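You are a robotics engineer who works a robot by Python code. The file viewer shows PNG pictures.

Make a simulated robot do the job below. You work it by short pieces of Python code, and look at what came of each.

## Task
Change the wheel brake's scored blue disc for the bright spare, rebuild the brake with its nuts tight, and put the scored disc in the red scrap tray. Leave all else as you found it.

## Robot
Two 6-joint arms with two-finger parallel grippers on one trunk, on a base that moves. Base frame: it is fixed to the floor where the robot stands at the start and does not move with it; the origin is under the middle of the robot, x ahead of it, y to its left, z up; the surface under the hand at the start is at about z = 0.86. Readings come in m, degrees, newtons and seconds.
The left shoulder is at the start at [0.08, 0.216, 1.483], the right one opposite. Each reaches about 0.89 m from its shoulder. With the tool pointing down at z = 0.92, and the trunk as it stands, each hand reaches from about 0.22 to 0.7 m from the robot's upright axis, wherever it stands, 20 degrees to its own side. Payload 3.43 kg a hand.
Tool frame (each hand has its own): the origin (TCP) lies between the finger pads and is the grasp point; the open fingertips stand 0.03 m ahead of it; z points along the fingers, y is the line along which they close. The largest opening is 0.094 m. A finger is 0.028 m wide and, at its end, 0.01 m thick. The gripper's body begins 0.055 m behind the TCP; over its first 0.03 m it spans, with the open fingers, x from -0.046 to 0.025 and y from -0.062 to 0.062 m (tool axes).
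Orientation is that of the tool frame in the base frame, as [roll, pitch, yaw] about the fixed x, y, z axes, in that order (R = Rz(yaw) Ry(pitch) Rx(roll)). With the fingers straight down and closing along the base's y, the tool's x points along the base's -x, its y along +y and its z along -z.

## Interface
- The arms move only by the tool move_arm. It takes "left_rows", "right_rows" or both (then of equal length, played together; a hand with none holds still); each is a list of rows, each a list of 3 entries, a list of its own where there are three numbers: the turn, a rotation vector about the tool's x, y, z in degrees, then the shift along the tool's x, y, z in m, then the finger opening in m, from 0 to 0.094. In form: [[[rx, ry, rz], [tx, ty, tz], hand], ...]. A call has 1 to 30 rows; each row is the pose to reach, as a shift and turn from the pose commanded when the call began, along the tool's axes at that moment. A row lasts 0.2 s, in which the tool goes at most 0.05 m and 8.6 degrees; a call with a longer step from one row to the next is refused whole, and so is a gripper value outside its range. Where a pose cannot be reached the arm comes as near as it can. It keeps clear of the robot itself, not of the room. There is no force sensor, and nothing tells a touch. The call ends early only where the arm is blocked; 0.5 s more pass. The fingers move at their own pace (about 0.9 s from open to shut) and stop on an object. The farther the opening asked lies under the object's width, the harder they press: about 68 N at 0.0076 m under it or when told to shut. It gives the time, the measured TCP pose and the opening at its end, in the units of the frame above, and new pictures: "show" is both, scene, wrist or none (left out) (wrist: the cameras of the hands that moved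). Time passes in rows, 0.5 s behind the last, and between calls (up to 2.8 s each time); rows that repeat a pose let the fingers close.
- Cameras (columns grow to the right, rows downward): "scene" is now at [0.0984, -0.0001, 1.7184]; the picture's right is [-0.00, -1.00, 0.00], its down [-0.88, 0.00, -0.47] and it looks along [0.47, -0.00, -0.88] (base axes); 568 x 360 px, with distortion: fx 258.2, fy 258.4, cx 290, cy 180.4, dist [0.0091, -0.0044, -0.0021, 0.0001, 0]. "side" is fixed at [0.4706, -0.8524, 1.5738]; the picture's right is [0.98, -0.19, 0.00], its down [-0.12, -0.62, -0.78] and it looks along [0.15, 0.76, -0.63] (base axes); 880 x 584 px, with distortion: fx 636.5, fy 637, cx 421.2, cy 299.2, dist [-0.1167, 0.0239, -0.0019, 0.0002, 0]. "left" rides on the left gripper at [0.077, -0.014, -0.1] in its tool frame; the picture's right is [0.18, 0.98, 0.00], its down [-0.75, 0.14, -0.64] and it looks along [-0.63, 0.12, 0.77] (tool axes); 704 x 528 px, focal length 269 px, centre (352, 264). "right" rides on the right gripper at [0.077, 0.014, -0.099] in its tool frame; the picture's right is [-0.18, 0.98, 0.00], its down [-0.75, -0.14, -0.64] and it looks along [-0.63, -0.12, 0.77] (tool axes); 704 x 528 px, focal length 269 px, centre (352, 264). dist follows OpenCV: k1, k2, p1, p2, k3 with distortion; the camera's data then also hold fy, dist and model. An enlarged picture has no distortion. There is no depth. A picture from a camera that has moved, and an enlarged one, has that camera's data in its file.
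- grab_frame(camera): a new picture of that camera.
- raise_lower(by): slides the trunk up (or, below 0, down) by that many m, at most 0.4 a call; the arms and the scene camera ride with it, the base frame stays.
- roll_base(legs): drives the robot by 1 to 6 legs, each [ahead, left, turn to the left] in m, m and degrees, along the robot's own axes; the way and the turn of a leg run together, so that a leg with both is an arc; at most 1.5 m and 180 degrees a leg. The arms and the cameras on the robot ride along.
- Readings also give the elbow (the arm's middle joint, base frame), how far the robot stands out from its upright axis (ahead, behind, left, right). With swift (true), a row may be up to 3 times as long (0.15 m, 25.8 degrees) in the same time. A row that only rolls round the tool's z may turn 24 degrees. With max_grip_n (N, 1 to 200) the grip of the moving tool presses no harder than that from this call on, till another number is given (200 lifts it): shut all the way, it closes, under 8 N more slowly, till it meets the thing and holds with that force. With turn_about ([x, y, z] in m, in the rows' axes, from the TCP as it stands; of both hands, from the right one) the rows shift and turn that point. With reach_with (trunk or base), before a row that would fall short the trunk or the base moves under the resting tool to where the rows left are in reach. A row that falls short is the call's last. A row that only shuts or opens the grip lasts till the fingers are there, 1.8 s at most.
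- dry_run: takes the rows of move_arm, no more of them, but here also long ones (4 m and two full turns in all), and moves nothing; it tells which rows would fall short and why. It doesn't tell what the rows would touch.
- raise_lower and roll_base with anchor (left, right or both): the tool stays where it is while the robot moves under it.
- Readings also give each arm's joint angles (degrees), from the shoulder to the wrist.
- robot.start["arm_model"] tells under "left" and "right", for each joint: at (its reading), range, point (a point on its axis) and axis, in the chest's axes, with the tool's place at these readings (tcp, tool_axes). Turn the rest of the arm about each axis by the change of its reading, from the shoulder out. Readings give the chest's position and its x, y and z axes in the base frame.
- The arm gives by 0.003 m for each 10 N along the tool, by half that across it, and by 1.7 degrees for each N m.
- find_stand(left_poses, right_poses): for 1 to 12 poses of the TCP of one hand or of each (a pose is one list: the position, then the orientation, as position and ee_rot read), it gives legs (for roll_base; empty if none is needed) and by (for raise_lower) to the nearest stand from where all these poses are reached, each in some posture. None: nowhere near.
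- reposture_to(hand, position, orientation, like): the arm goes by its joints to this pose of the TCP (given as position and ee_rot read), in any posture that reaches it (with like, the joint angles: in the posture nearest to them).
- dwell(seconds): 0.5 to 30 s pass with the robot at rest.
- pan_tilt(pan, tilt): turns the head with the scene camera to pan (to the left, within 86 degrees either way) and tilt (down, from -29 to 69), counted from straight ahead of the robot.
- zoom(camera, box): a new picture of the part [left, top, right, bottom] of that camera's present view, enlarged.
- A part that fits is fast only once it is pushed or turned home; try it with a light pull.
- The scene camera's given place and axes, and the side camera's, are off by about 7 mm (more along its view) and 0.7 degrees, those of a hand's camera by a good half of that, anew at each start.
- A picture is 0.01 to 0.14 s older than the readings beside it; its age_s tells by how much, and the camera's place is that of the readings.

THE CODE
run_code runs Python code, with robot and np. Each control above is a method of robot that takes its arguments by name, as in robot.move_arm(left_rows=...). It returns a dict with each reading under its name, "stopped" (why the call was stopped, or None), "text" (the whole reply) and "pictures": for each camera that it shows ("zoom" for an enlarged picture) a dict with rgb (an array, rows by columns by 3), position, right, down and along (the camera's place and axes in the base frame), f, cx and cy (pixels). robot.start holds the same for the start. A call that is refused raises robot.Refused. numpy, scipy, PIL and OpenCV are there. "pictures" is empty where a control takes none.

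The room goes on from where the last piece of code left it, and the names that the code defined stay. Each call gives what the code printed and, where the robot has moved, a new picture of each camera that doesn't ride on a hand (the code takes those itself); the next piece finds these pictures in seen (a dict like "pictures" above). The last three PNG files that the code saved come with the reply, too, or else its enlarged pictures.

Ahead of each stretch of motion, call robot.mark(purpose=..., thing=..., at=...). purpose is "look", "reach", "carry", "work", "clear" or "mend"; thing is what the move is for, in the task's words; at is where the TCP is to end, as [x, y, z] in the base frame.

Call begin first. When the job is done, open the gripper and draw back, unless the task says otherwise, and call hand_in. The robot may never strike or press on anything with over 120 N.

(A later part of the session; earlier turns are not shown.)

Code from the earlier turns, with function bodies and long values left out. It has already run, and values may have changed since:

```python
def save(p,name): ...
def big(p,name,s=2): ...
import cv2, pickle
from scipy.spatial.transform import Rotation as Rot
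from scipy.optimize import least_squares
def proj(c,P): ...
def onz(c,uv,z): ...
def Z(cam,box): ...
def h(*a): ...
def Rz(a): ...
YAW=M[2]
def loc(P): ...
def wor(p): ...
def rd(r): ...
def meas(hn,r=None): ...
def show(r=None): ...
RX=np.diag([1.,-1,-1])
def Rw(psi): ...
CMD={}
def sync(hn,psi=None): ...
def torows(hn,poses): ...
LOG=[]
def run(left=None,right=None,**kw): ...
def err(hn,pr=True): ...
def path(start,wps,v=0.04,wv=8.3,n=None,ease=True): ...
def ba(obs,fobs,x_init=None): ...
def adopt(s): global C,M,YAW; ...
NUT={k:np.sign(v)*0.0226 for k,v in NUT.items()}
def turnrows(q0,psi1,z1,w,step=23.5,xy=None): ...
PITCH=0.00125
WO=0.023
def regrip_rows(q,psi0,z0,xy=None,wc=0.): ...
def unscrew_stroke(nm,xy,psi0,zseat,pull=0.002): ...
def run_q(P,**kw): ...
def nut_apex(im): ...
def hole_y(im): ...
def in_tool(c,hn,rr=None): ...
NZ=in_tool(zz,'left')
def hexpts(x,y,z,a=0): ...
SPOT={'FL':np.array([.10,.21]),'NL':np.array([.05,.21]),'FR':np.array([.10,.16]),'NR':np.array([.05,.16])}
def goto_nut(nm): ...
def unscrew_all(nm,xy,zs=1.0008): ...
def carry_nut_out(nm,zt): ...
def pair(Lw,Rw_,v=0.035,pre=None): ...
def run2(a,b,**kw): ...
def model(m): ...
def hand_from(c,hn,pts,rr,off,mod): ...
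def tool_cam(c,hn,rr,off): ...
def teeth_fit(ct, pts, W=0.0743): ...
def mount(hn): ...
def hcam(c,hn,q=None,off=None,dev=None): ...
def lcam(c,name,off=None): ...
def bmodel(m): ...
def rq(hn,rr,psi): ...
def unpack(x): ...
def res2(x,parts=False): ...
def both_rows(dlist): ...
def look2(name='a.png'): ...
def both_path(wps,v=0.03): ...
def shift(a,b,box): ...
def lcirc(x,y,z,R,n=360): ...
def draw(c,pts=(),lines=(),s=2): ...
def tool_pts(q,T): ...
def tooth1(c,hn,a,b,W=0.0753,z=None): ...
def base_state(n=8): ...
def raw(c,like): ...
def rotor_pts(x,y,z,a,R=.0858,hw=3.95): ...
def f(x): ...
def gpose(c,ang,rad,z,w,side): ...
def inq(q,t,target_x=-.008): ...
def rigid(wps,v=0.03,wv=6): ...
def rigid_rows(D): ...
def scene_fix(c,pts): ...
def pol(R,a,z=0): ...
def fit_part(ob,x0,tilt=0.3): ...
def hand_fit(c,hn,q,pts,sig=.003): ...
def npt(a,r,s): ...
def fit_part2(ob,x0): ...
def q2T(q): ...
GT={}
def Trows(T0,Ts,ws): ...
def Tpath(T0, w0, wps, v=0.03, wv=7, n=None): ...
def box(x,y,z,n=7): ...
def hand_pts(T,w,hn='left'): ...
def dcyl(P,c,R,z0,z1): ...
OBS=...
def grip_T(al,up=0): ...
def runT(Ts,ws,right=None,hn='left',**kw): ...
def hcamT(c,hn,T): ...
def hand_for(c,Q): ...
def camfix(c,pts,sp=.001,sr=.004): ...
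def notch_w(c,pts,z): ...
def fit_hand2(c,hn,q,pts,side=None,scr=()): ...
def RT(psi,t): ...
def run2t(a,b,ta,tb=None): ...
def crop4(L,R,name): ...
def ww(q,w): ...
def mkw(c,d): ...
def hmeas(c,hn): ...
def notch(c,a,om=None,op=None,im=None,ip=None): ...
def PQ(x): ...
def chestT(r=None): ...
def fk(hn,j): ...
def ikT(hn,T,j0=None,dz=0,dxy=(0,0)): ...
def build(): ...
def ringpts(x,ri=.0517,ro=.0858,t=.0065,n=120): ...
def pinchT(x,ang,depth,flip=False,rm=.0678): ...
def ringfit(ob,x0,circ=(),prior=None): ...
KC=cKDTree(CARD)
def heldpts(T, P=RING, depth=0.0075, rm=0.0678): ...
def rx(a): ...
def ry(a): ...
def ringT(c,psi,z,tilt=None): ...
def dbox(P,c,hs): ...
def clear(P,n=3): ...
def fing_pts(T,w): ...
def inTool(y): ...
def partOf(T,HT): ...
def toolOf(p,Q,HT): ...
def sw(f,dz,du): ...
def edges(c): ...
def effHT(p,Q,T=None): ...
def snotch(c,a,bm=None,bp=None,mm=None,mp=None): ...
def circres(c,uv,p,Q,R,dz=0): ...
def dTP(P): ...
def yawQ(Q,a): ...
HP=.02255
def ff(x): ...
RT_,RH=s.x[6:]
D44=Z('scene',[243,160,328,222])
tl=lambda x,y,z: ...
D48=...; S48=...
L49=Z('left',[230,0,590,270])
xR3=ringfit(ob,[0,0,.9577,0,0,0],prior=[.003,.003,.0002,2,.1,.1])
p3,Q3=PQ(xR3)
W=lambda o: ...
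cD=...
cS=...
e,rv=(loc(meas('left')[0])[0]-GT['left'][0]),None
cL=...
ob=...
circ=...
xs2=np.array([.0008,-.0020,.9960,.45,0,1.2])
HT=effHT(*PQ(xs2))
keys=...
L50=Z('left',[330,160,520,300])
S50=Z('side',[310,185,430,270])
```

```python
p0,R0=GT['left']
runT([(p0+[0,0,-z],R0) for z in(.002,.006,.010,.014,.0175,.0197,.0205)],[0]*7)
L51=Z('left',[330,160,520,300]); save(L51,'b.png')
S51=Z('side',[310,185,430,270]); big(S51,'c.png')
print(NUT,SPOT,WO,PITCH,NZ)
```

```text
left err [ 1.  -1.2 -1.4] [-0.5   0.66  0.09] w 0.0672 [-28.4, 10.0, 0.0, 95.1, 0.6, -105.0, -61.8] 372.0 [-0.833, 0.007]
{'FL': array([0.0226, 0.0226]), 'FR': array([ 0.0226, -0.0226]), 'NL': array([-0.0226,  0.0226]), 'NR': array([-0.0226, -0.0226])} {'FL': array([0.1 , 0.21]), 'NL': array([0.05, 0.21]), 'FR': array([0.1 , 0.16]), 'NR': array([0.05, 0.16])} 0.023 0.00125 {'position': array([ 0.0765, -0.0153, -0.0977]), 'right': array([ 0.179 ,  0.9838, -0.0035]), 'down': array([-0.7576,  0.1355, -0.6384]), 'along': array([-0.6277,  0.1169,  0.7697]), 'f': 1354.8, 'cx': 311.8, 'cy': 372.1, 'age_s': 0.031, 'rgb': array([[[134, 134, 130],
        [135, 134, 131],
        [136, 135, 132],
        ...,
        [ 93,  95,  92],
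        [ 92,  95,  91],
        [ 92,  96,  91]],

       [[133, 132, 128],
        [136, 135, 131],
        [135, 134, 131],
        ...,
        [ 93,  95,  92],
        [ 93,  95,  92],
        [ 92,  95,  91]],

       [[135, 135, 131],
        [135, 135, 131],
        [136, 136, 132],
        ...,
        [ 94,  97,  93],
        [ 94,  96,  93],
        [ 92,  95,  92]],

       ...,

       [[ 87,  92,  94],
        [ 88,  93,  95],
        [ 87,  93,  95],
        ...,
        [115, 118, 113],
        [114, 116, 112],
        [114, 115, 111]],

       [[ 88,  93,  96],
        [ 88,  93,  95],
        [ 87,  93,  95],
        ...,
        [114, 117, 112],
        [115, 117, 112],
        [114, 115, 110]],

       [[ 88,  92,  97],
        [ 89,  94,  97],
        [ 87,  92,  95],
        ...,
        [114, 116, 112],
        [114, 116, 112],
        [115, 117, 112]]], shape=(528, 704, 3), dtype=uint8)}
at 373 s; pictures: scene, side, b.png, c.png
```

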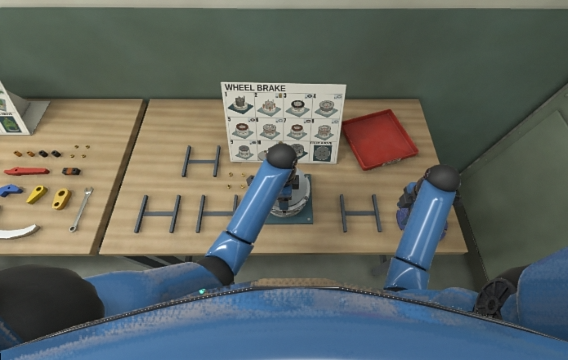

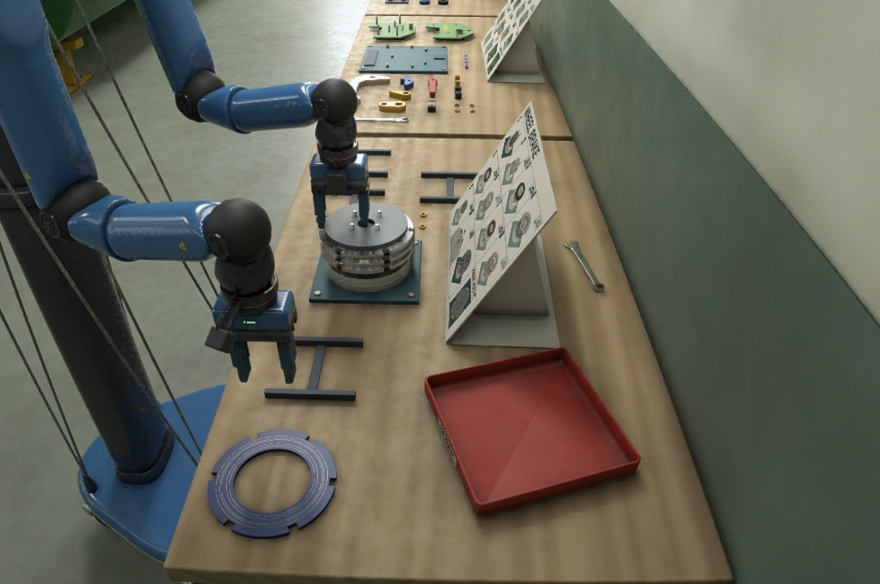

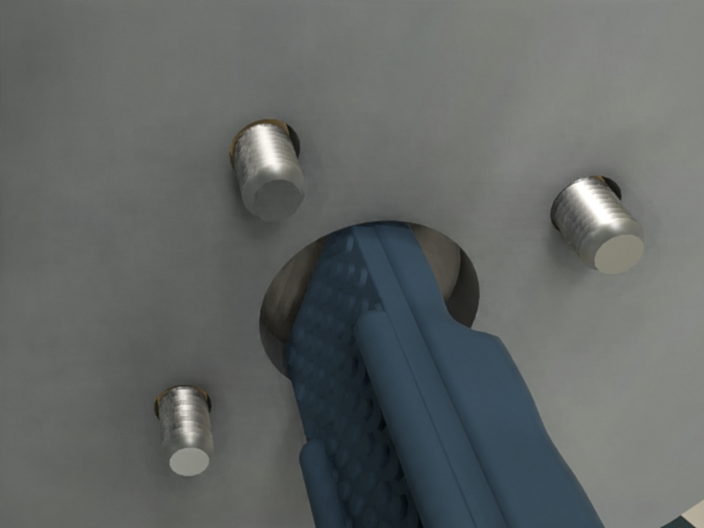

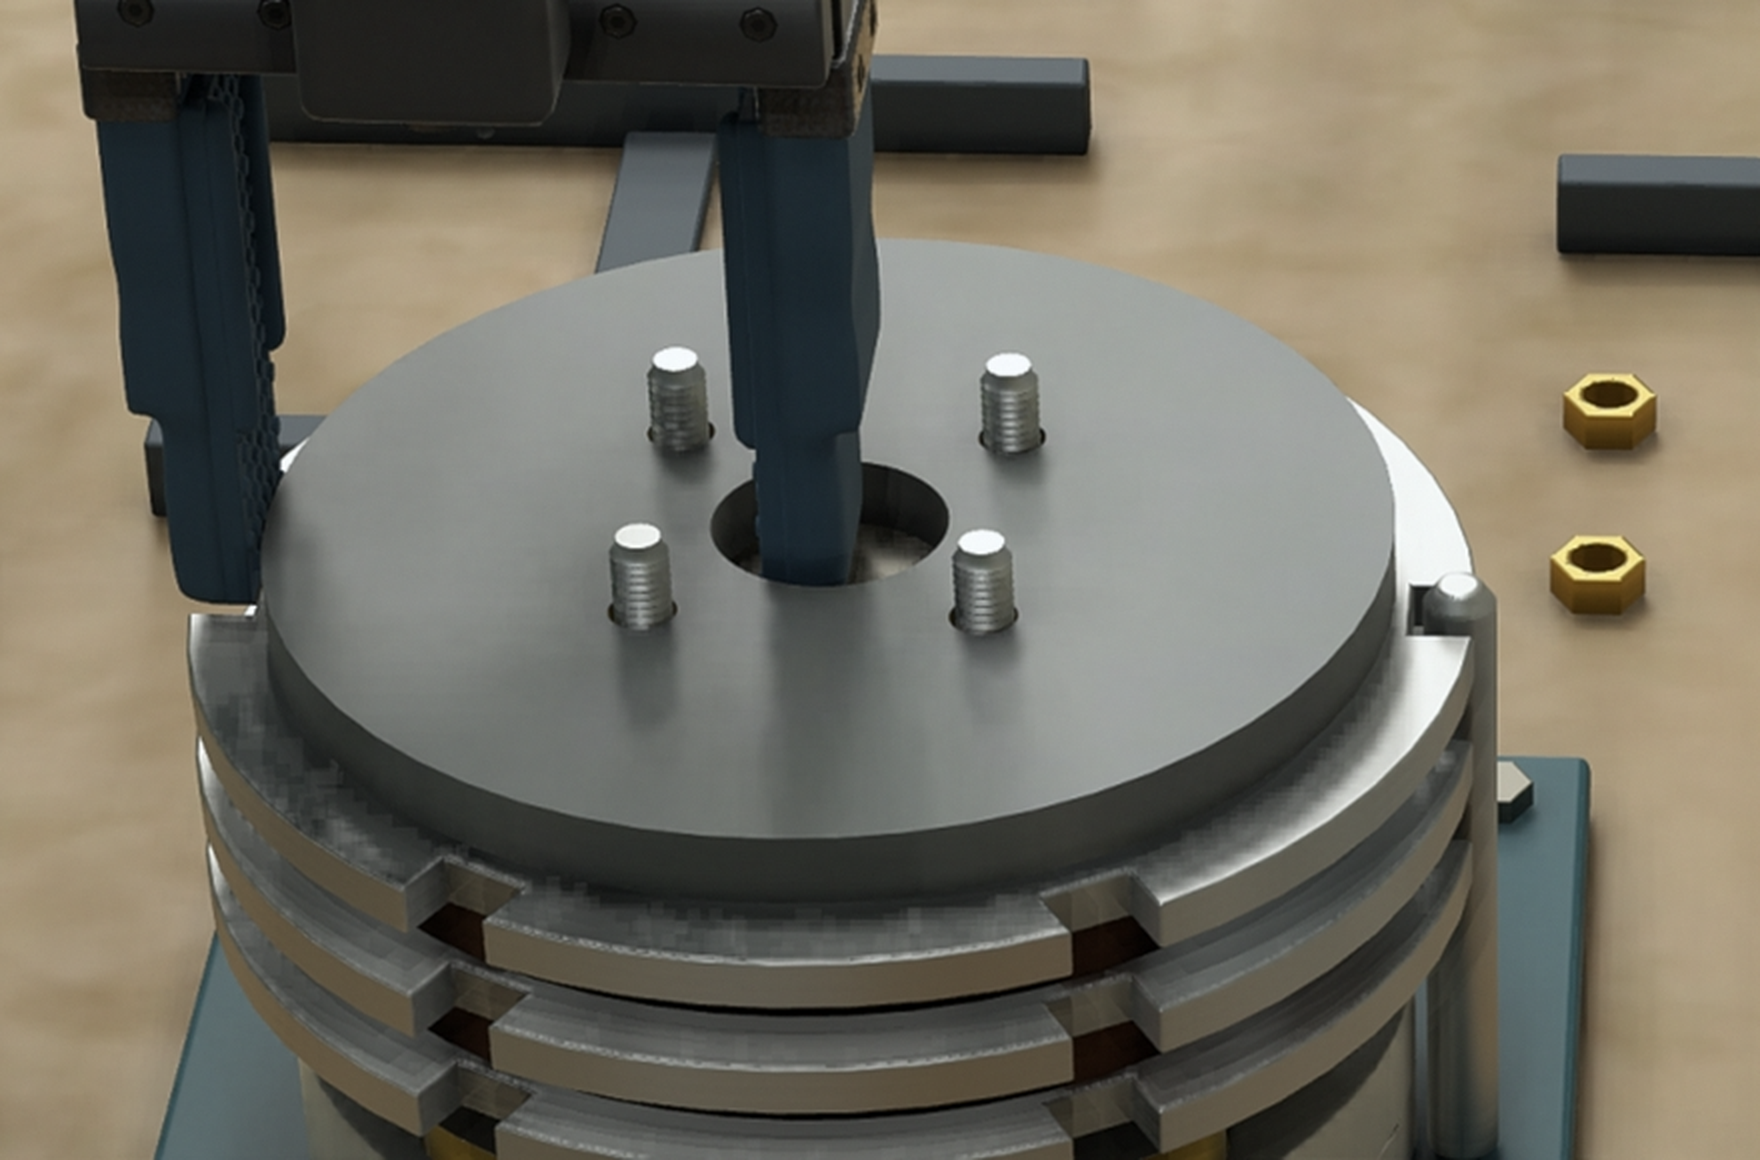

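```python
D52=Z('scene',[212,166,262,197]); big(D52,'a.png')
S52=Z('side',[385,200,440,236]); save(S52,'c.png')
for l in LOG[:60]:
    c=l[0]['left']; r=l[1]
    R=Rot.from_euler('xyz',r['left_ee_rot'],degrees=True).as_matrix(); ps=(np.degrees(np.arctan2(R[1,0],R[0,0]))-YAW-c[3]+180)%360-180
    print(c.round(4),r['time_s'],round(ps,2),r['left_grip_width'],((loc(np.array(r['left_position']))[0]-c[:3])*1000).round(1))
```

```text
[0.0225 0.0225 1.027  0.     0.03  ] 9.3 -0.21 0.0298 [-3.2 -3.6  1.4]
[0.0226 0.0226 1.001  0.     0.    ] 11.5 0.49 0.0122 [ 1.2  0.9 -1.4]
[ 0.0221  0.0226  1.0016 60.      0.    ] 13.5 -0.21 0.0116 [ 1.2  1.  -1.9]
[  0.0221   0.0226   1.003  310.       0.    ] 16.1 -0.11 0.0116 [ 1.6  0.7 -2.2]
[  0.0226   0.0226   1.0056 310.       0.    ] 23.3 -0.21 0.0116 [ 1.2  1.9 -2.6]
[  0.0226   0.0226   1.0067 310.       0.    ] 30.6 0.09 0.0116 [-0.5  1.4 -1.5]
[  0.0226   0.0226   1.0074 310.       0.    ] 38.0 0.19 0.0116 [-0.2  1.1 -2.2]
[  0.0226   0.0226   1.0087 310.       0.    ] 45.2 -0.01 0.0116 [-0.5  1.  -0.1]
[  0.0226   0.0226   1.0137 310.       0.    ] 46.1 -0.11 0.0116 [-1.5  1.  -0. ]
[  0.1     0.21    0.893 180.      0.   ] 50.1 0.19 0.0119 [0.8 0.9 1.3]
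[-0.0226 -0.0226  1.0012  0.      0.023 ] 56.0 0.09 0.0226 [ 1.1 -1.3  0.9]
[ -0.0226  -0.0221   1.0024 310.       0.    ] 60.1 0.19 0.0119 [ 1.5 -1.2  0. ]
[ -0.0226  -0.0221   1.0034 310.       0.    ] 67.6 0.09 0.0119 [ 0.1 -0.8 -0.1]
[ -0.0226  -0.0221   1.0045 310.       0.    ] 74.7 0.19 0.0119 [-0.4 -0.4 -1.7]
[ -0.0226  -0.0221   1.0055 310.       0.    ] 81.9 -0.11 0.0119 [ 0.6 -0.2 -1.8]
[ -0.0226  -0.0221   1.008  310.       0.    ] 89.2 0.09 0.0119 [-0.7  0.3 -1.1]
[  0.05    0.16    0.892 180.      0.   ] 93.7 0.19 0.0118 [-1.2  0.4  0.7]
[-0.0226  0.0226  1.0012  0.      0.023 ] 99.8 0.09 0.0226 [-0.5  0.7 -0.1]
[ -0.0226   0.0228   1.0024 310.       0.    ] 103.9 -0.01 0.012 [ 0.6  0.5 -2. ]
[ -0.0226   0.0228   1.0034 310.       0.    ] 111.2 0.09 0.012 [-0.4  1.1 -0.7]
[ -0.0226   0.0228   1.0045 310.       0.    ] 118.5 0.09 0.012 [ 0.4  0.6 -0.8]
[ -0.0226   0.0228   1.0055 310.       0.    ] 125.8 0.39 0.012 [ 0.6  1.8 -1. ]
[ -0.0226   0.0228   1.008  310.       0.    ] 133.1 0.49 0.012 [-0.4  1.2 -1.2]
[  0.05    0.21    0.892 180.      0.   ] 137.5 0.19 0.012 [ 0.5 -1.1  0. ]
[ 0.0226 -0.0226  1.0012  0.      0.023 ] 143.5 0.19 0.0229 [-0.5  0.9 -0.4]
[  0.0226  -0.0218   1.0024 310.       0.    ] 147.6 -0.01 0.0118 [-0.2  0.5 -1.1]
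[  0.0226  -0.0218   1.0034 310.       0.    ] 154.6 -0.11 0.0118 [-0.2  0.7 -2. ]
[  0.0226  -0.0218   1.0045 310.       0.    ] 162.1 0.09 0.0118 [ 0.8 -1.  -0.1]
[  0.0226  -0.0218   1.0055 310.       0.    ] 169.4 0.29 0.0118 [ 0.5  0.2 -1.2]
[  0.0226  -0.0218   1.008  310.       0.    ] 176.5 0.39 0.0118 [-0.9  0.2 -1.3]
[  0.1      0.16     0.8912 180.       0.    ] 180.9 0.19 0.0118 [ 0.9  0.6 -0.8]
[ 0.     0.096  0.96  90.     0.082] 184.8 -0.11 0.0811 [-0.8  0.7 -0.5]
[ 0.      0.0862  0.9615 90.      0.081 ] 185.9 -0.11 0.0811 [0.3 2.3 0.1]
[ 0.0008  0.0856  0.9615 90.      0.    ] 187.3 -0.11 0.0754 [-0.2  2.2  0.3]
[ 0.0008  0.0856  0.9735 90.      0.    ] 188.6 -0.31 0.0754 [ 1.9  1.7 -6.8]
[ 0.0008  0.0856  1.0295 90.      0.    ] 190.9 -0.41 0.0754 [ 1.5  2.5 -2.3]
[-0.0587  0.3223  0.9035 90.      0.    ] 194.9 -0.51 0.0754 [ 1.   1.2 -1.4]
[-0.0587  0.3223  0.9005 90.      0.    ] 195.5 -0.31 0.0754 [1.  2.5 0.5]
[-0.0587  0.3323  0.9025 90.      0.081 ] 197.6 0.19 0.0806 [ 0.2  1.2 -0.7]
[ 0.0006  0.092   0.958  90.      0.06  ] 200.7 -0.01 0.0601 [ 0.2  0.9 -2.4]
[ 0.0006  0.0793  0.9587 90.      0.06  ] 201.9 0.09 0.0601 [-0.6  4.3 -1. ]
[ 0.0006  0.0793  0.9677 90.      0.06  ] 202.9 0.19 0.0602 [-1.2  5.3 -2.5]
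[-0.0589  0.316   0.9402 90.      0.06  ] 207.7 0.09 0.0602 [-1.4  3.7 -1.3]
[-0.0589  0.328   0.9402 90.      0.06  ] 208.8 -0.01 0.0598 [-0.9  0.5 -1.1]
[ 0.0008  0.0858  0.9502 90.      0.081 ] 211.7 -0.01 0.0807 [-0.2  0.6 -0.4]
[ 0.0008  0.0858  0.9502 90.      0.    ] 212.9 0.29 0.0753 [-0.1  0.9 -0.7]
[ 0.0008  0.0858  1.0242 90.      0.    ] 215.4 0.29 0.0753 [-0.7  1.5 -2.1]
[-0.0849 -0.3994  0.891  90.      0.    ] 221.8 0.09 0.0753 [-2.9  1.7 -0.3]
[-0.0867 -0.3964  0.895  90.      0.081 ] 223.8 0.19 0.0813 [ 1.4 -0.3 -0.5]
[ -0.1068  -0.1877   0.9043 119.9263   0.081 ] 226.5 0.06 0.0813 [ 1.6  0.3 -1.1]
[ -0.1044  -0.194    0.9043 119.9263   0.    ] 228.2 0.16 0.0752 [ 2.4 -0.2 -1.5]
[-0.0011 -0.1197  1.0215 90.      0.    ] 230.5 0.29 0.0752 [0.7 0.2 0.2]
[ 0.0006  0.0864  0.9932 89.85    0.    ] 233.9 0.34 0.0752 [-1.7  2.5  0.4]
[ 0.0006  0.0866  0.9817 89.9     0.    ] 235.8 -0.01 0.0752 [ 0.1  1.5 -1.9]
[ 0.0006  0.0866  0.9462 89.9     0.    ] 237.4 -0.21 0.0752 [0.3 1.6 0.5]
[ 0.0006  0.0976  0.9542 89.9     0.081 ] 239.3 -0.31 0.0817 [-0.3  0.7 -0.5]
[-0.0589  0.328   0.9418 90.      0.06  ] 242.5 -0.41 0.06 [ 0.3  1.  -1.2]
[-0.0589  0.316   0.9406 90.      0.06  ] 243.7 -0.21 0.0601 [-0.9  5.4 -2.5]
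[-0.0589  0.316   0.9556 90.      0.06  ] 244.6 -0.31 0.0599 [-0.6  3.  -1. ]
[ 0.0006  0.0793  0.9965 90.      0.06  ] 248.4 0.09 0.0599 [ 0.1  2.6 -0.7]
at 376 s; pictures: a.png, c.png
```

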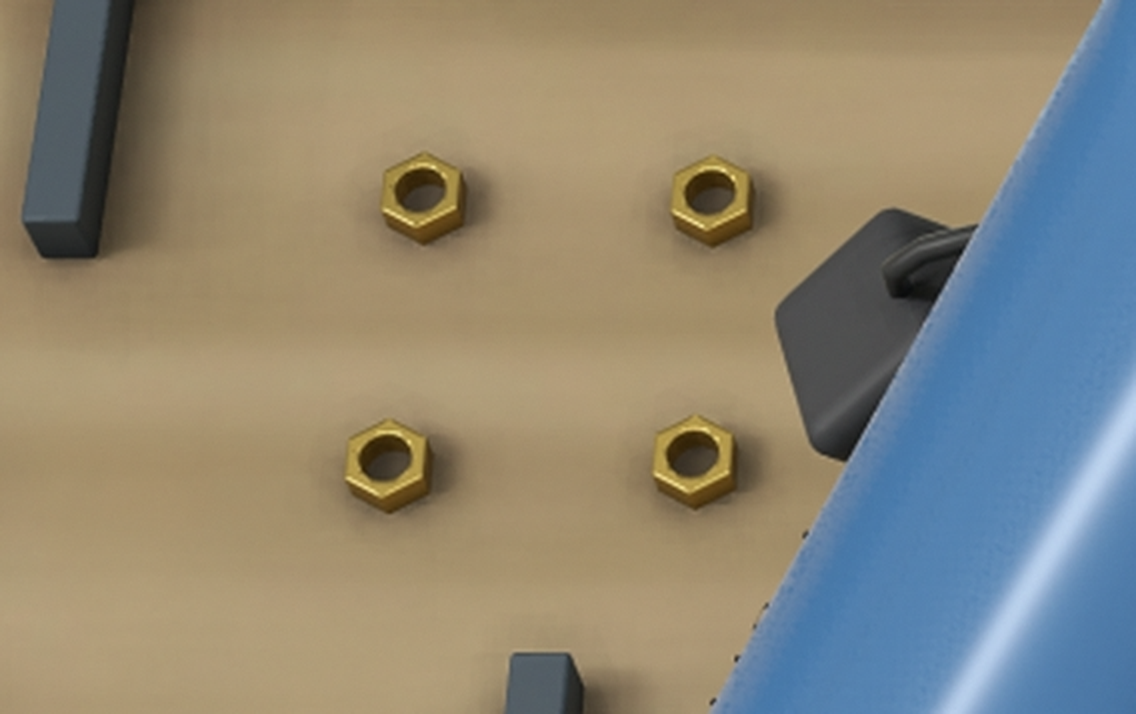

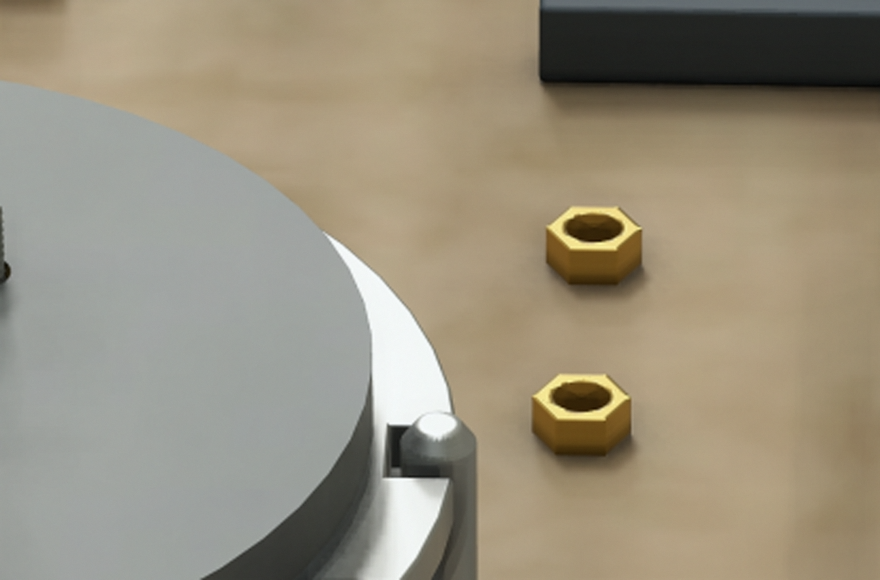

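```python
cD=lcam(D52,'scene'); cD['position']=cD['position']+np.array([-.0003,0,0])
NP=dict(zip(('FL','FR','NL','NR'),onz(cD,np.array([h(420,189),h(710,192),h(385,458),h(692,454)]),.8675)[:,:2])); print(NP)
p0,R0=GT['left']
robot.mark(purpose='clear',thing='top plate',at=wor(p0+[0,0,.03]).ravel().tolist())
pr=p0+R0@np.array([0,-.001,0])
x,y=SPOT['FL']
wps=[(pr+[0,0,.014],R0,.074),(pr+[0.002,.005,.030],R0,.074),(np.array([.03,.10,1.018]),Rz(125)@RX,.04),(np.array([.088,.195,.96]),Rz(172)@RX,WO),(np.array([x,y,.915]),Rz(180)@RX,WO),(np.array([x,y,.902]),Rz(180)@RX,WO)]
Ts,ws=Tpath((pr,R0),.074,wps,v=.03,wv=8.2)
OBS['TP']=((0,0),.0762,.96,.97)
print(len(Ts),[clear(fing_pts(T,w),1)[0] for T,w in zip(Ts,ws)][:8], min(KC.query(hand_pts(T,w))[0].min() for T,w in zip(Ts,ws)))
robot.mark(purpose='reach',thing='far-left nut',at=wor([x,y,.892]).ravel().tolist())
runT([(pr,R0),(pr,R0)]+Ts,[.074,.074]+ws)
CMD['left']=np.array([x,y,.902,180,WO])
NB=[290,190,430,295]
L53=Z('left',NB); big(L53,'b.png')
D53=Z('scene',[243,160,328,222]); big(D53,'a.png')
```

```text
{'FL': array([0.1001, 0.21  ]), 'FR': array([0.0994, 0.1606]), 'NL': array([0.049 , 0.2106]), 'NR': array([0.0495, 0.1597])}
15 [('TP', 7.7), ('stud0', 13.5), ('stud0', 11.4), ('stud2', 14.1), ('TP', 20.0), ('TP', 18.6), ('TP', 18.8), ('R3', 31.5)] 0.03764516764394248
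left err [ 0.8  0.5 -1.3] [ 0.    0.   -0.21] w 0.0232 [1.1, 27.4, 0.0, 52.5, -0.1, -79.9, -1.1] 380.2 [-0.833, 0.007]
at 380 s; pictures: scene, side, b.png, a.png
```

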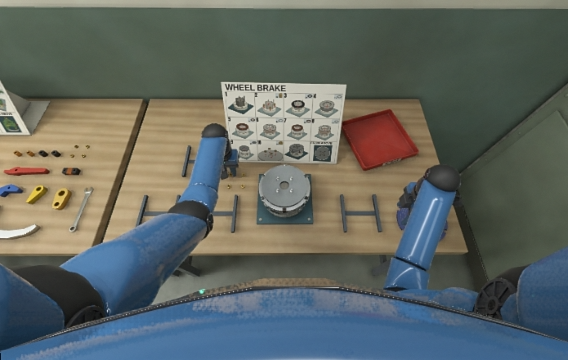

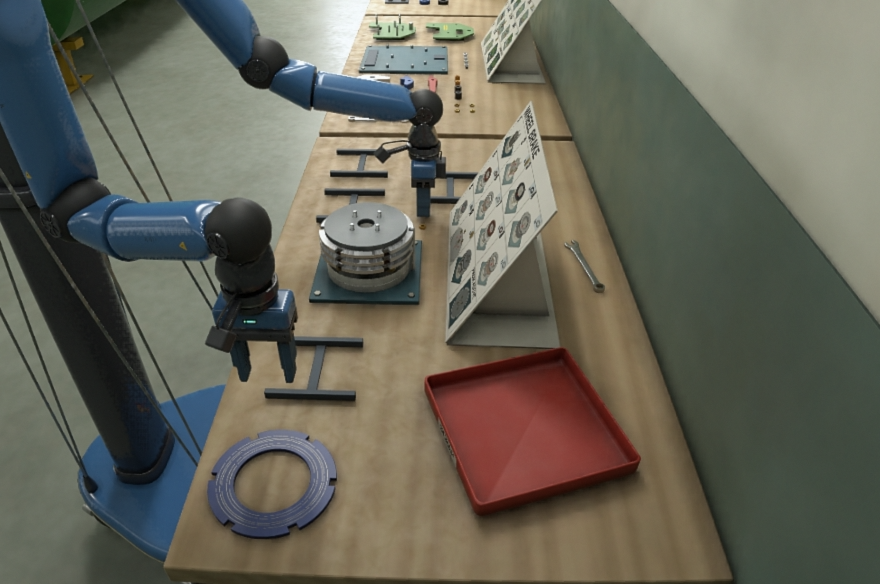

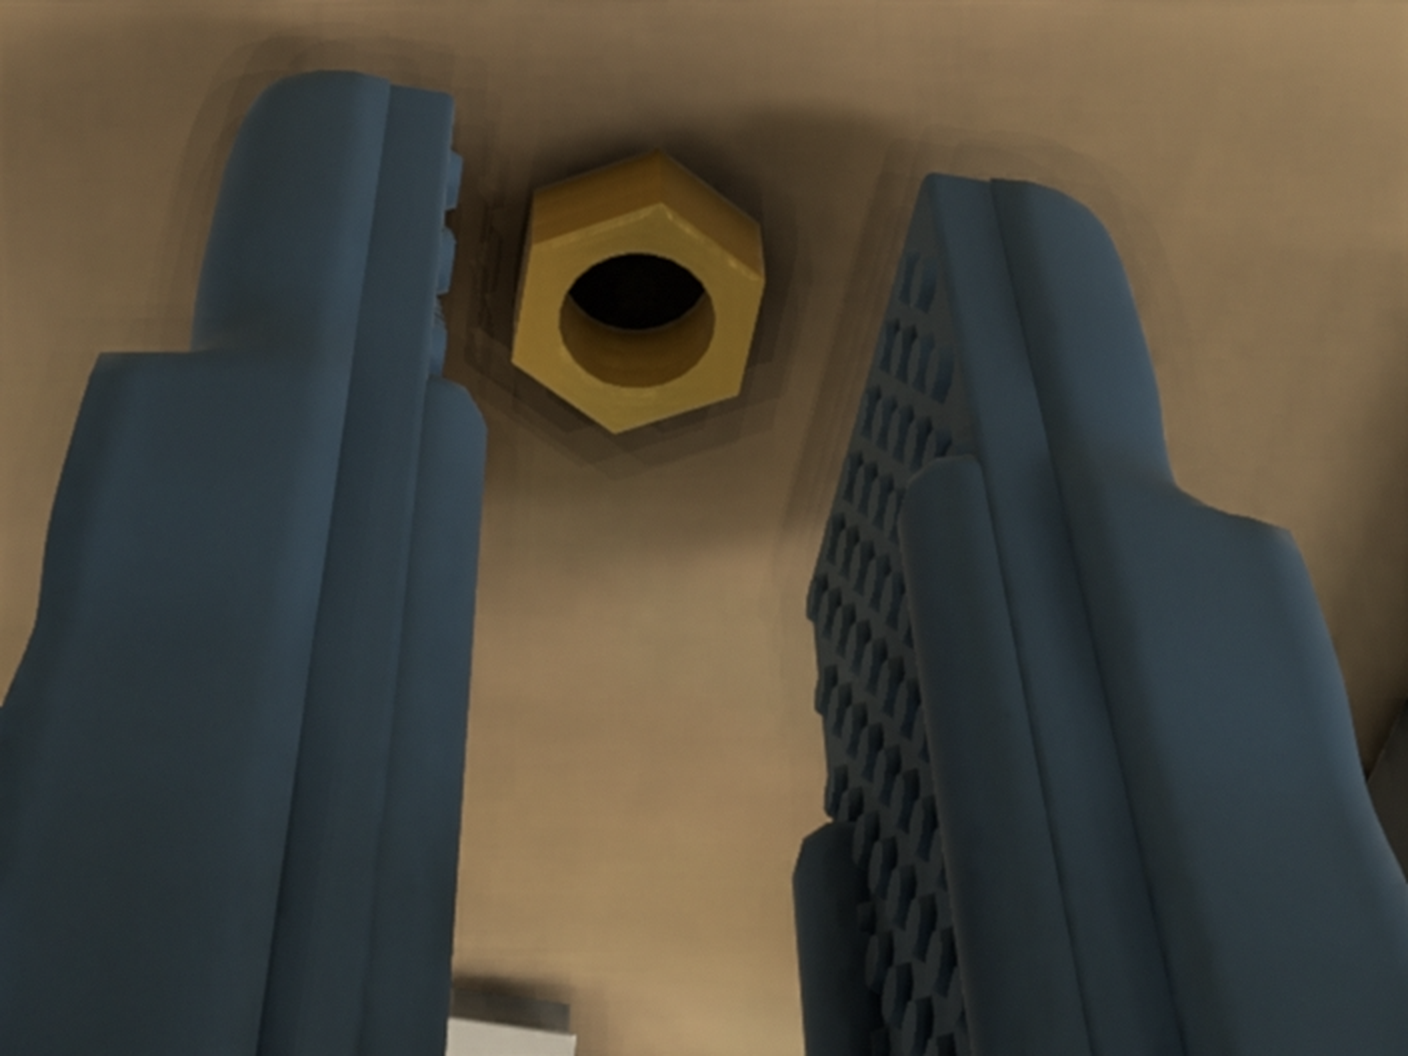

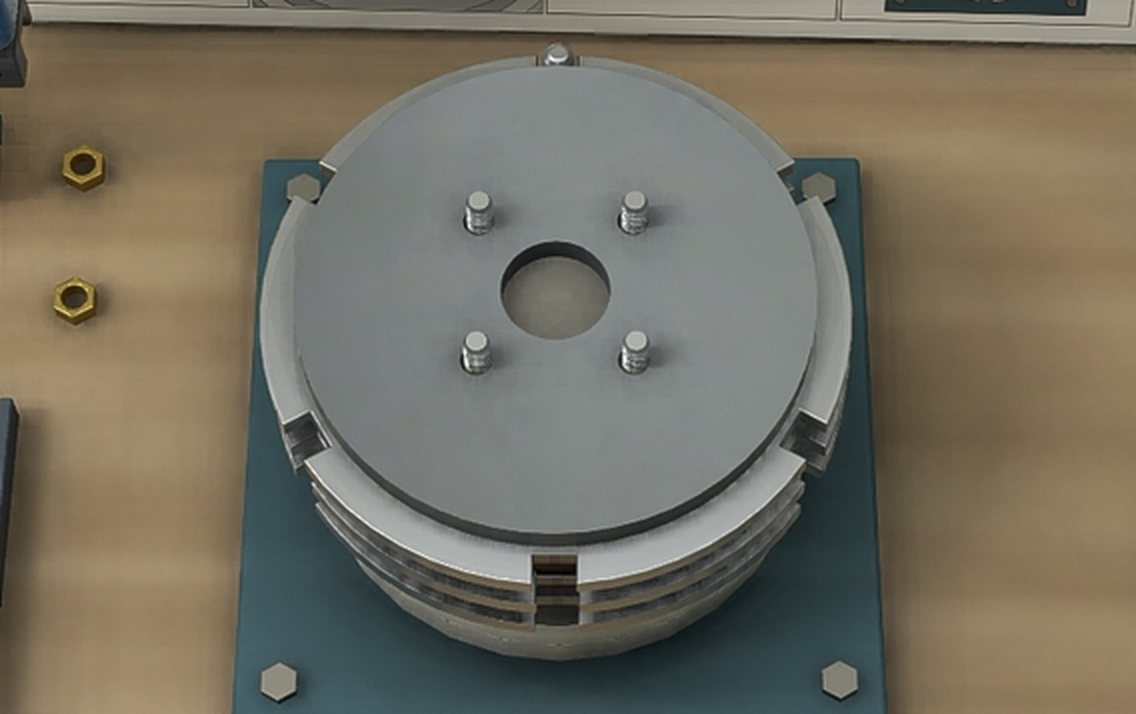

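```python
ct=hcam(L53,'left')
V=[h(662,203),h(766,279),h(742,396),h(616,433),h(511,359),h(525,248)]
def ff(x):
    P=hexpts(x[0],x[1],x[2],x[3]); P[:,:2]=x[:2]+(P[:,:2]-x[:2])*x[4]
    return np.r_[(proj(ct,P)-np.array(V)).ravel(),proj(ct,P[0]+[0,0,x[5]])[0]-h(657,150),(x[2]-.0333)/.0005]
s=least_squares(ff,[0,0,.033,0,1,.0065],x_scale=[.001,.001,.001,1,.01,.001]); print(s.x.round(4),s.fun.round(1))
def goldmask(im):
    a=im.astype(float); g=(a[...,0]-a[...,2])/(a[...,0]+a[...,2]+8); m=(cv2.GaussianBlur(g,(0,0),1.2)>.36).astype(np.uint8)
    m=cv2.morphologyEx(m,cv2.MORPH_OPEN,np.ones((5,5),np.uint8)); n,lab,st,ce=cv2.connectedComponentsWithStats(m); k=1+st[1:,4].argmax()
    hull=cv2.convexHull(np.argwhere(lab==k)[:,::-1].astype(np.int32)); M=cv2.moments(hull); return hull,np.array([M['m10'],M['m01']])/M['m00'],M['m00']
def nutsil(ct,x,y,zt,a=0):
    P=np.vstack([hexpts(x,y,zt,a),hexpts(x,y,zt+.0065,a)]); hull=cv2.convexHull(proj(ct,P).astype(np.float32)); M=cv2.moments(hull); return np.array([M['m10'],M['m01']])/M['m00']-.5,M['m00']
def nutfit(c,zt):
    ct=hcam(c,'left'); hull,ce,A=goldmask(c['rgb'])
    s=least_squares(lambda x:nutsil(ct,x[0],x[1],zt)[0]-ce,[0,0],x_scale=.001,diff_step=None,jac='3-point') if False else None
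    x=np.zeros(2)
    for i in range(4):
        c0=nutsil(ct,*x,zt)[0]; J=np.c_[(nutsil(ct,x[0]+.001,x[1],zt)[0]-c0),(nutsil(ct,x[0],x[1]+.001,zt)[0]-c0)]/.001; x=x+np.linalg.solve(J,ce-c0)
    return x,A/nutsil(ct,*x,zt)[1]
print(nutfit(L53,.0333))
```

```text
[-0.0001 -0.0004  0.0333 -1.025   1.0143  0.0059] [-1.2 -1.  -0.2 -0.1 -1.  -0.7 -0.3  0.9 -0.   2.2  2.2 -1.3  0.6 -0.  -0. ]
(array([-0.0002, -0.0006]), 1.0444258681433467)
at 380 s; pictures: none, as the robot has not moved
```

```python
import inspect
for i,(c,r) in enumerate(LOG[:62]):
    print(i,round(r['time_s'],1),c['left'].round(4),r.get('left_grip_width'),np.round(r['left_joint angles'],0), r.get('stopped'))
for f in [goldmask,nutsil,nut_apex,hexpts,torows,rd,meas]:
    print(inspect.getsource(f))
show()
c=robot.grab_frame(camera='left')['pictures']['left']; big(c,'a.png')
```

```text
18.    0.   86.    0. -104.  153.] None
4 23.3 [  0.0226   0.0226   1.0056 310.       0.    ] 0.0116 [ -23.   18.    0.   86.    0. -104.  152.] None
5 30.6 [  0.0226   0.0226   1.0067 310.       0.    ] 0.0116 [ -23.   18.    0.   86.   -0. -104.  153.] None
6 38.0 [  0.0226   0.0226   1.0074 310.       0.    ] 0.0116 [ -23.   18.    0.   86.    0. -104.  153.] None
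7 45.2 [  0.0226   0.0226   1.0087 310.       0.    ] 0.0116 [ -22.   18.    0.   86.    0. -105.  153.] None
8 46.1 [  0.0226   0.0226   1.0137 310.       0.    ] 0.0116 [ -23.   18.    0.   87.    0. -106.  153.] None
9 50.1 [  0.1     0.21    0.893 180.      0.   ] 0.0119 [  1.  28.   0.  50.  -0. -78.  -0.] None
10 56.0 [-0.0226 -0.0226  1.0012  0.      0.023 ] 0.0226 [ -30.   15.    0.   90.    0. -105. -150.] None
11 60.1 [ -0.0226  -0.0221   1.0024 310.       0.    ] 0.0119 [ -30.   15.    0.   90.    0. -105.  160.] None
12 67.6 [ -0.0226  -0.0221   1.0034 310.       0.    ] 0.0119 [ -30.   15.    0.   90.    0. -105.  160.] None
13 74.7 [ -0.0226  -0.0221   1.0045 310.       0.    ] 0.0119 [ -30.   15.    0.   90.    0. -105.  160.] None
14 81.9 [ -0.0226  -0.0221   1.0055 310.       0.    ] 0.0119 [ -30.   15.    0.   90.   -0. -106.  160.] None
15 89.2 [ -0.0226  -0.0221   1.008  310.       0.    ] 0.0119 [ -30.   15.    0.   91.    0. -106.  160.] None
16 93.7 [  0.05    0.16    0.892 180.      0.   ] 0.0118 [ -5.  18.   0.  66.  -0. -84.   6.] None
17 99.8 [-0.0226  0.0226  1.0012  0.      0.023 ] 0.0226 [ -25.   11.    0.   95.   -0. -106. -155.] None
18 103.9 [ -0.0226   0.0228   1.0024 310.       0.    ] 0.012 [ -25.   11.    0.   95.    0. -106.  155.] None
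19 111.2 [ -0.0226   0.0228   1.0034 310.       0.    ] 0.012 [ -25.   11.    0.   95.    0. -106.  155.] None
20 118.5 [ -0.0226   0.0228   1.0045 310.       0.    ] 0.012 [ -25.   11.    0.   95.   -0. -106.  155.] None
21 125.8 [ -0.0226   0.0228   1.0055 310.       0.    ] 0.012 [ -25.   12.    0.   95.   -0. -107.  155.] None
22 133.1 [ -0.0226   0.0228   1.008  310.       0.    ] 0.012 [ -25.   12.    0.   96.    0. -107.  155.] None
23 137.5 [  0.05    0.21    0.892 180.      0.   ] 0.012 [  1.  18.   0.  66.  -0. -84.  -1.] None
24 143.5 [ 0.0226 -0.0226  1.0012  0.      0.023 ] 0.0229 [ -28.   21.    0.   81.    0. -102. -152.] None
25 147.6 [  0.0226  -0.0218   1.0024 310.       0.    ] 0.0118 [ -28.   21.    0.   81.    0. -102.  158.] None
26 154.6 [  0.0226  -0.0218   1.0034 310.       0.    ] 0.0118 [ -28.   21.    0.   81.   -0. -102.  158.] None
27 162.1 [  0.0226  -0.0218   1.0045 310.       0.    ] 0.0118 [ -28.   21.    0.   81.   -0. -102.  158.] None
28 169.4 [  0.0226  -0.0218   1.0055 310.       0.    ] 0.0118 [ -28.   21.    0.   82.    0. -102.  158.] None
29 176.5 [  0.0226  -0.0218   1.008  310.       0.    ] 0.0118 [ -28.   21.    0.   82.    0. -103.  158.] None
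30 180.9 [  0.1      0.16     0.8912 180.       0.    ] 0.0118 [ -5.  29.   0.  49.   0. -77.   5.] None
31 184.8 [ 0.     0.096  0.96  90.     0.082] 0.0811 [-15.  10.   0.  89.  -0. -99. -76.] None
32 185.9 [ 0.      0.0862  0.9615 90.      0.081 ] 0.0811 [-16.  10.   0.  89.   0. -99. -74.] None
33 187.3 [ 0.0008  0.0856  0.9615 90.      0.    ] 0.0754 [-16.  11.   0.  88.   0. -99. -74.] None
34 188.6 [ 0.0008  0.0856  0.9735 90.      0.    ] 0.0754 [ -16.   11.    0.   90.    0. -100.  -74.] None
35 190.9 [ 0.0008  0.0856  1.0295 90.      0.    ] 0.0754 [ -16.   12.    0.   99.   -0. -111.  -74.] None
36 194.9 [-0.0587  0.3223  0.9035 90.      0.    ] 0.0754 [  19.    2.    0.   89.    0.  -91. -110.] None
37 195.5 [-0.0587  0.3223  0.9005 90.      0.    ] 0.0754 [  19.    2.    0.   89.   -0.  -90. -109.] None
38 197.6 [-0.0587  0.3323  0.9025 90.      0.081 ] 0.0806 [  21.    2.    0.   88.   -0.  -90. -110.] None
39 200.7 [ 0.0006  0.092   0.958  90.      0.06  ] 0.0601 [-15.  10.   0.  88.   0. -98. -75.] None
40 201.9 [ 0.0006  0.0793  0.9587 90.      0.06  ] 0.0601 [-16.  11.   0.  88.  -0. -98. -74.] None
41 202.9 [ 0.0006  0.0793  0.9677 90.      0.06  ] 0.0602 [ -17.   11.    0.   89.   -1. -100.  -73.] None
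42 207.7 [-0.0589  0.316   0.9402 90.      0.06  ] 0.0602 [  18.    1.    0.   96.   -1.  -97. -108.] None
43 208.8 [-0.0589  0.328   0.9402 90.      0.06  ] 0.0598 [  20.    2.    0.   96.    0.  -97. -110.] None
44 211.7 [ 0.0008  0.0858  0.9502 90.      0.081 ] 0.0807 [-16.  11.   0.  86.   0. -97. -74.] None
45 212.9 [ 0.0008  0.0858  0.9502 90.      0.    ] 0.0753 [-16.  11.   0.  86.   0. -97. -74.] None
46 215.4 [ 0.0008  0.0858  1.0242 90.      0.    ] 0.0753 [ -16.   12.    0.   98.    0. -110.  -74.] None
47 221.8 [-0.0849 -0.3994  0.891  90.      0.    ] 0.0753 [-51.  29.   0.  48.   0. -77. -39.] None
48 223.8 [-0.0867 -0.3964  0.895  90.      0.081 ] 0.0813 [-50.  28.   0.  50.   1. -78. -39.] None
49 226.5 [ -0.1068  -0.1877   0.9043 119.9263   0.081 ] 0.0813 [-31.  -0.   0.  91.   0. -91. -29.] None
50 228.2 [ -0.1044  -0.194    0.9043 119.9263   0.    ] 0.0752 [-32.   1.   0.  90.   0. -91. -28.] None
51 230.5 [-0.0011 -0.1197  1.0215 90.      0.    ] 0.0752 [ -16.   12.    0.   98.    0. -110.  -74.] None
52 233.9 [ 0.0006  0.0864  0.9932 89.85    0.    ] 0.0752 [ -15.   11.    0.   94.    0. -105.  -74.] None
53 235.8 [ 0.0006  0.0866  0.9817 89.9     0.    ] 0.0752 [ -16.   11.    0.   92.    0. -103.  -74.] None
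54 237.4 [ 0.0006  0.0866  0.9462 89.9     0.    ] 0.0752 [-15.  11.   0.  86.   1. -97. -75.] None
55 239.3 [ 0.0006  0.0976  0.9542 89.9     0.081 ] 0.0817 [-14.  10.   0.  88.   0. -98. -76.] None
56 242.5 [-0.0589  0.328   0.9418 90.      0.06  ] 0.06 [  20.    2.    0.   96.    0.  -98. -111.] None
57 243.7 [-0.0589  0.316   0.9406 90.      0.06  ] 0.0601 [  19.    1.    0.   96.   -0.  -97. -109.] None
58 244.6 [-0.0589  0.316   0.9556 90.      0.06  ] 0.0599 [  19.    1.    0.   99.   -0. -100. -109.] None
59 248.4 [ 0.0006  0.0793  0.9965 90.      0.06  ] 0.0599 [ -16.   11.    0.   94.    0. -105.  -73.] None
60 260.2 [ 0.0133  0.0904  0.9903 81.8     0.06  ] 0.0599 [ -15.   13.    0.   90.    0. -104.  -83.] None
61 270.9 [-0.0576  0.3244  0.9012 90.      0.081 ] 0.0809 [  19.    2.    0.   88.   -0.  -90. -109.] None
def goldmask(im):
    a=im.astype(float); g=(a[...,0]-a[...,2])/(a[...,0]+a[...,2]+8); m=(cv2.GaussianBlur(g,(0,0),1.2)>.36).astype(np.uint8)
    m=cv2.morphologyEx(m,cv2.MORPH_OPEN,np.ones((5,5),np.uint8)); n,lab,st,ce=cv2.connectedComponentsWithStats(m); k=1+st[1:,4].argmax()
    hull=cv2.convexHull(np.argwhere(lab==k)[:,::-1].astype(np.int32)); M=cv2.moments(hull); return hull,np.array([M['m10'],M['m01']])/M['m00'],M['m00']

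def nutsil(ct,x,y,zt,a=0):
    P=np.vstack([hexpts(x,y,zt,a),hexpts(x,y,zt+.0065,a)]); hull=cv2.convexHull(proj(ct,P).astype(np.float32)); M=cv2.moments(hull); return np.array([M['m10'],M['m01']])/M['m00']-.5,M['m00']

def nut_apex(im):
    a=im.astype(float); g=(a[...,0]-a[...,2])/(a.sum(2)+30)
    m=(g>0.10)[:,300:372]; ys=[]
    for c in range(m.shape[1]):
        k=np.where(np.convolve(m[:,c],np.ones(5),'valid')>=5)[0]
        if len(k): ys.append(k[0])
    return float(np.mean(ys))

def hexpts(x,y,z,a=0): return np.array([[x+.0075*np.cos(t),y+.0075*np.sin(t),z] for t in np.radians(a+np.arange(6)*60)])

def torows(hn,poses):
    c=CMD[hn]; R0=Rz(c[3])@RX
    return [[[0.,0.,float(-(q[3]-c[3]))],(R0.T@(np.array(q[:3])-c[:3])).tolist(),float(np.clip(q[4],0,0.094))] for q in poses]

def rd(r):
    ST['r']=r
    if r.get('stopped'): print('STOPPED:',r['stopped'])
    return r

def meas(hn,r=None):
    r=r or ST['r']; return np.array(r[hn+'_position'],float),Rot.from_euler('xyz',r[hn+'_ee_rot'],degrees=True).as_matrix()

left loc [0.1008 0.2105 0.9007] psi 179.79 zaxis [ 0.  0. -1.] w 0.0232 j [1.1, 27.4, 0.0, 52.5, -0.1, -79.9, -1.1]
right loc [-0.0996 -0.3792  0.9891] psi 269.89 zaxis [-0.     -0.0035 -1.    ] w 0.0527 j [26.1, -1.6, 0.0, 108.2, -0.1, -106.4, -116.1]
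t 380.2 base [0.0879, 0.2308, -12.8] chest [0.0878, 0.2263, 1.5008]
at 380 s; pictures: a.png
```

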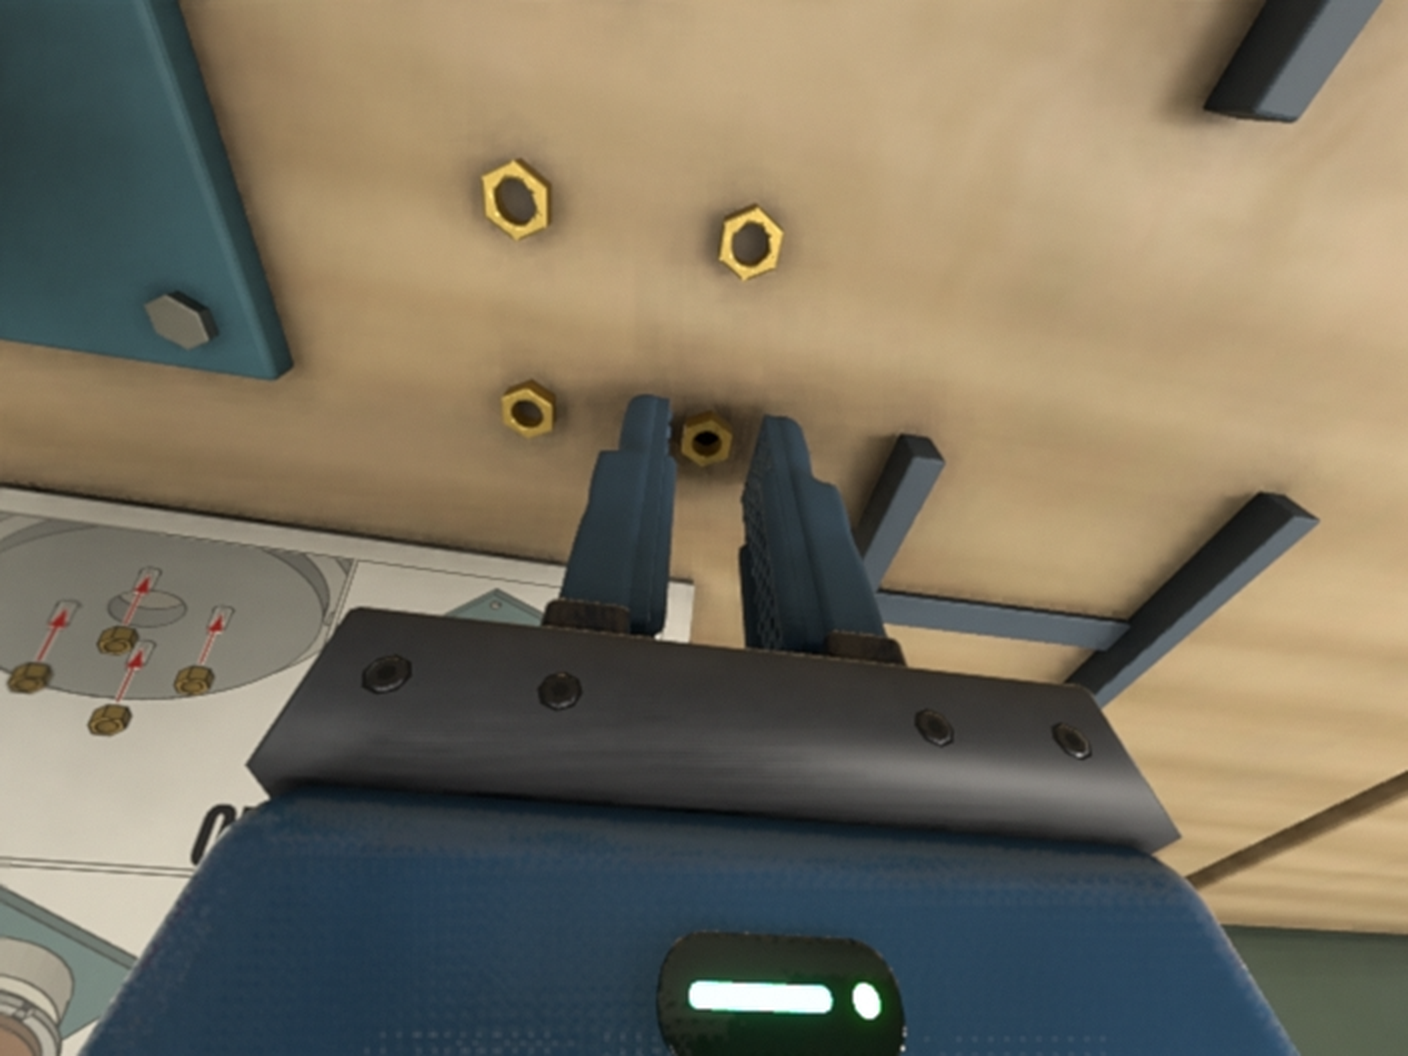

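```python
for i,(c,r) in enumerate(LOG[:5]):
    print(i,round(r['time_s'],1),c['left'].round(4),r.get('left_grip_width'),np.round(r['left_joint angles'],0), r['left_ee_rot'])
save(Z('side',[200,60,560,300]),'a.png'); big(robot.grab_frame(camera='scene')['pictures']['scene'],'b.png'); save(robot.grab_frame(camera='side')['pictures']['side'],'c.png')
```

```text
0 9.3 [0.0225 0.0225 1.027  0.     0.03  ] 0.0298 [ -23.   19.    0.   90.   -0. -108. -157.] [-179.9, 0.0, -12.8]
1 11.5 [0.0226 0.0226 1.001  0.     0.    ] 0.0122 [ -23.   18.    0.   85.   -0. -103. -157.] [-179.8, 0.1, -12.1]
2 13.5 [ 0.0221  0.0226  1.0016 60.      0.    ] 0.0116 [ -23.   18.    0.   85.   -0. -103.  -97.] [179.9, -0.1, 47.2]
3 16.1 [  0.0221   0.0226   1.003  310.       0.    ] 0.0116 [ -23.   18.    0.   86.    0. -104.  153.] [-180.0, 0.0, -62.7]
4 23.3 [  0.0226   0.0226   1.0056 310.       0.    ] 0.0116 [ -23.   18.    0.   86.    0. -104.  152.] [180.0, 0.2, -62.8]
at 380 s; pictures: a.png, b.png, c.png
```

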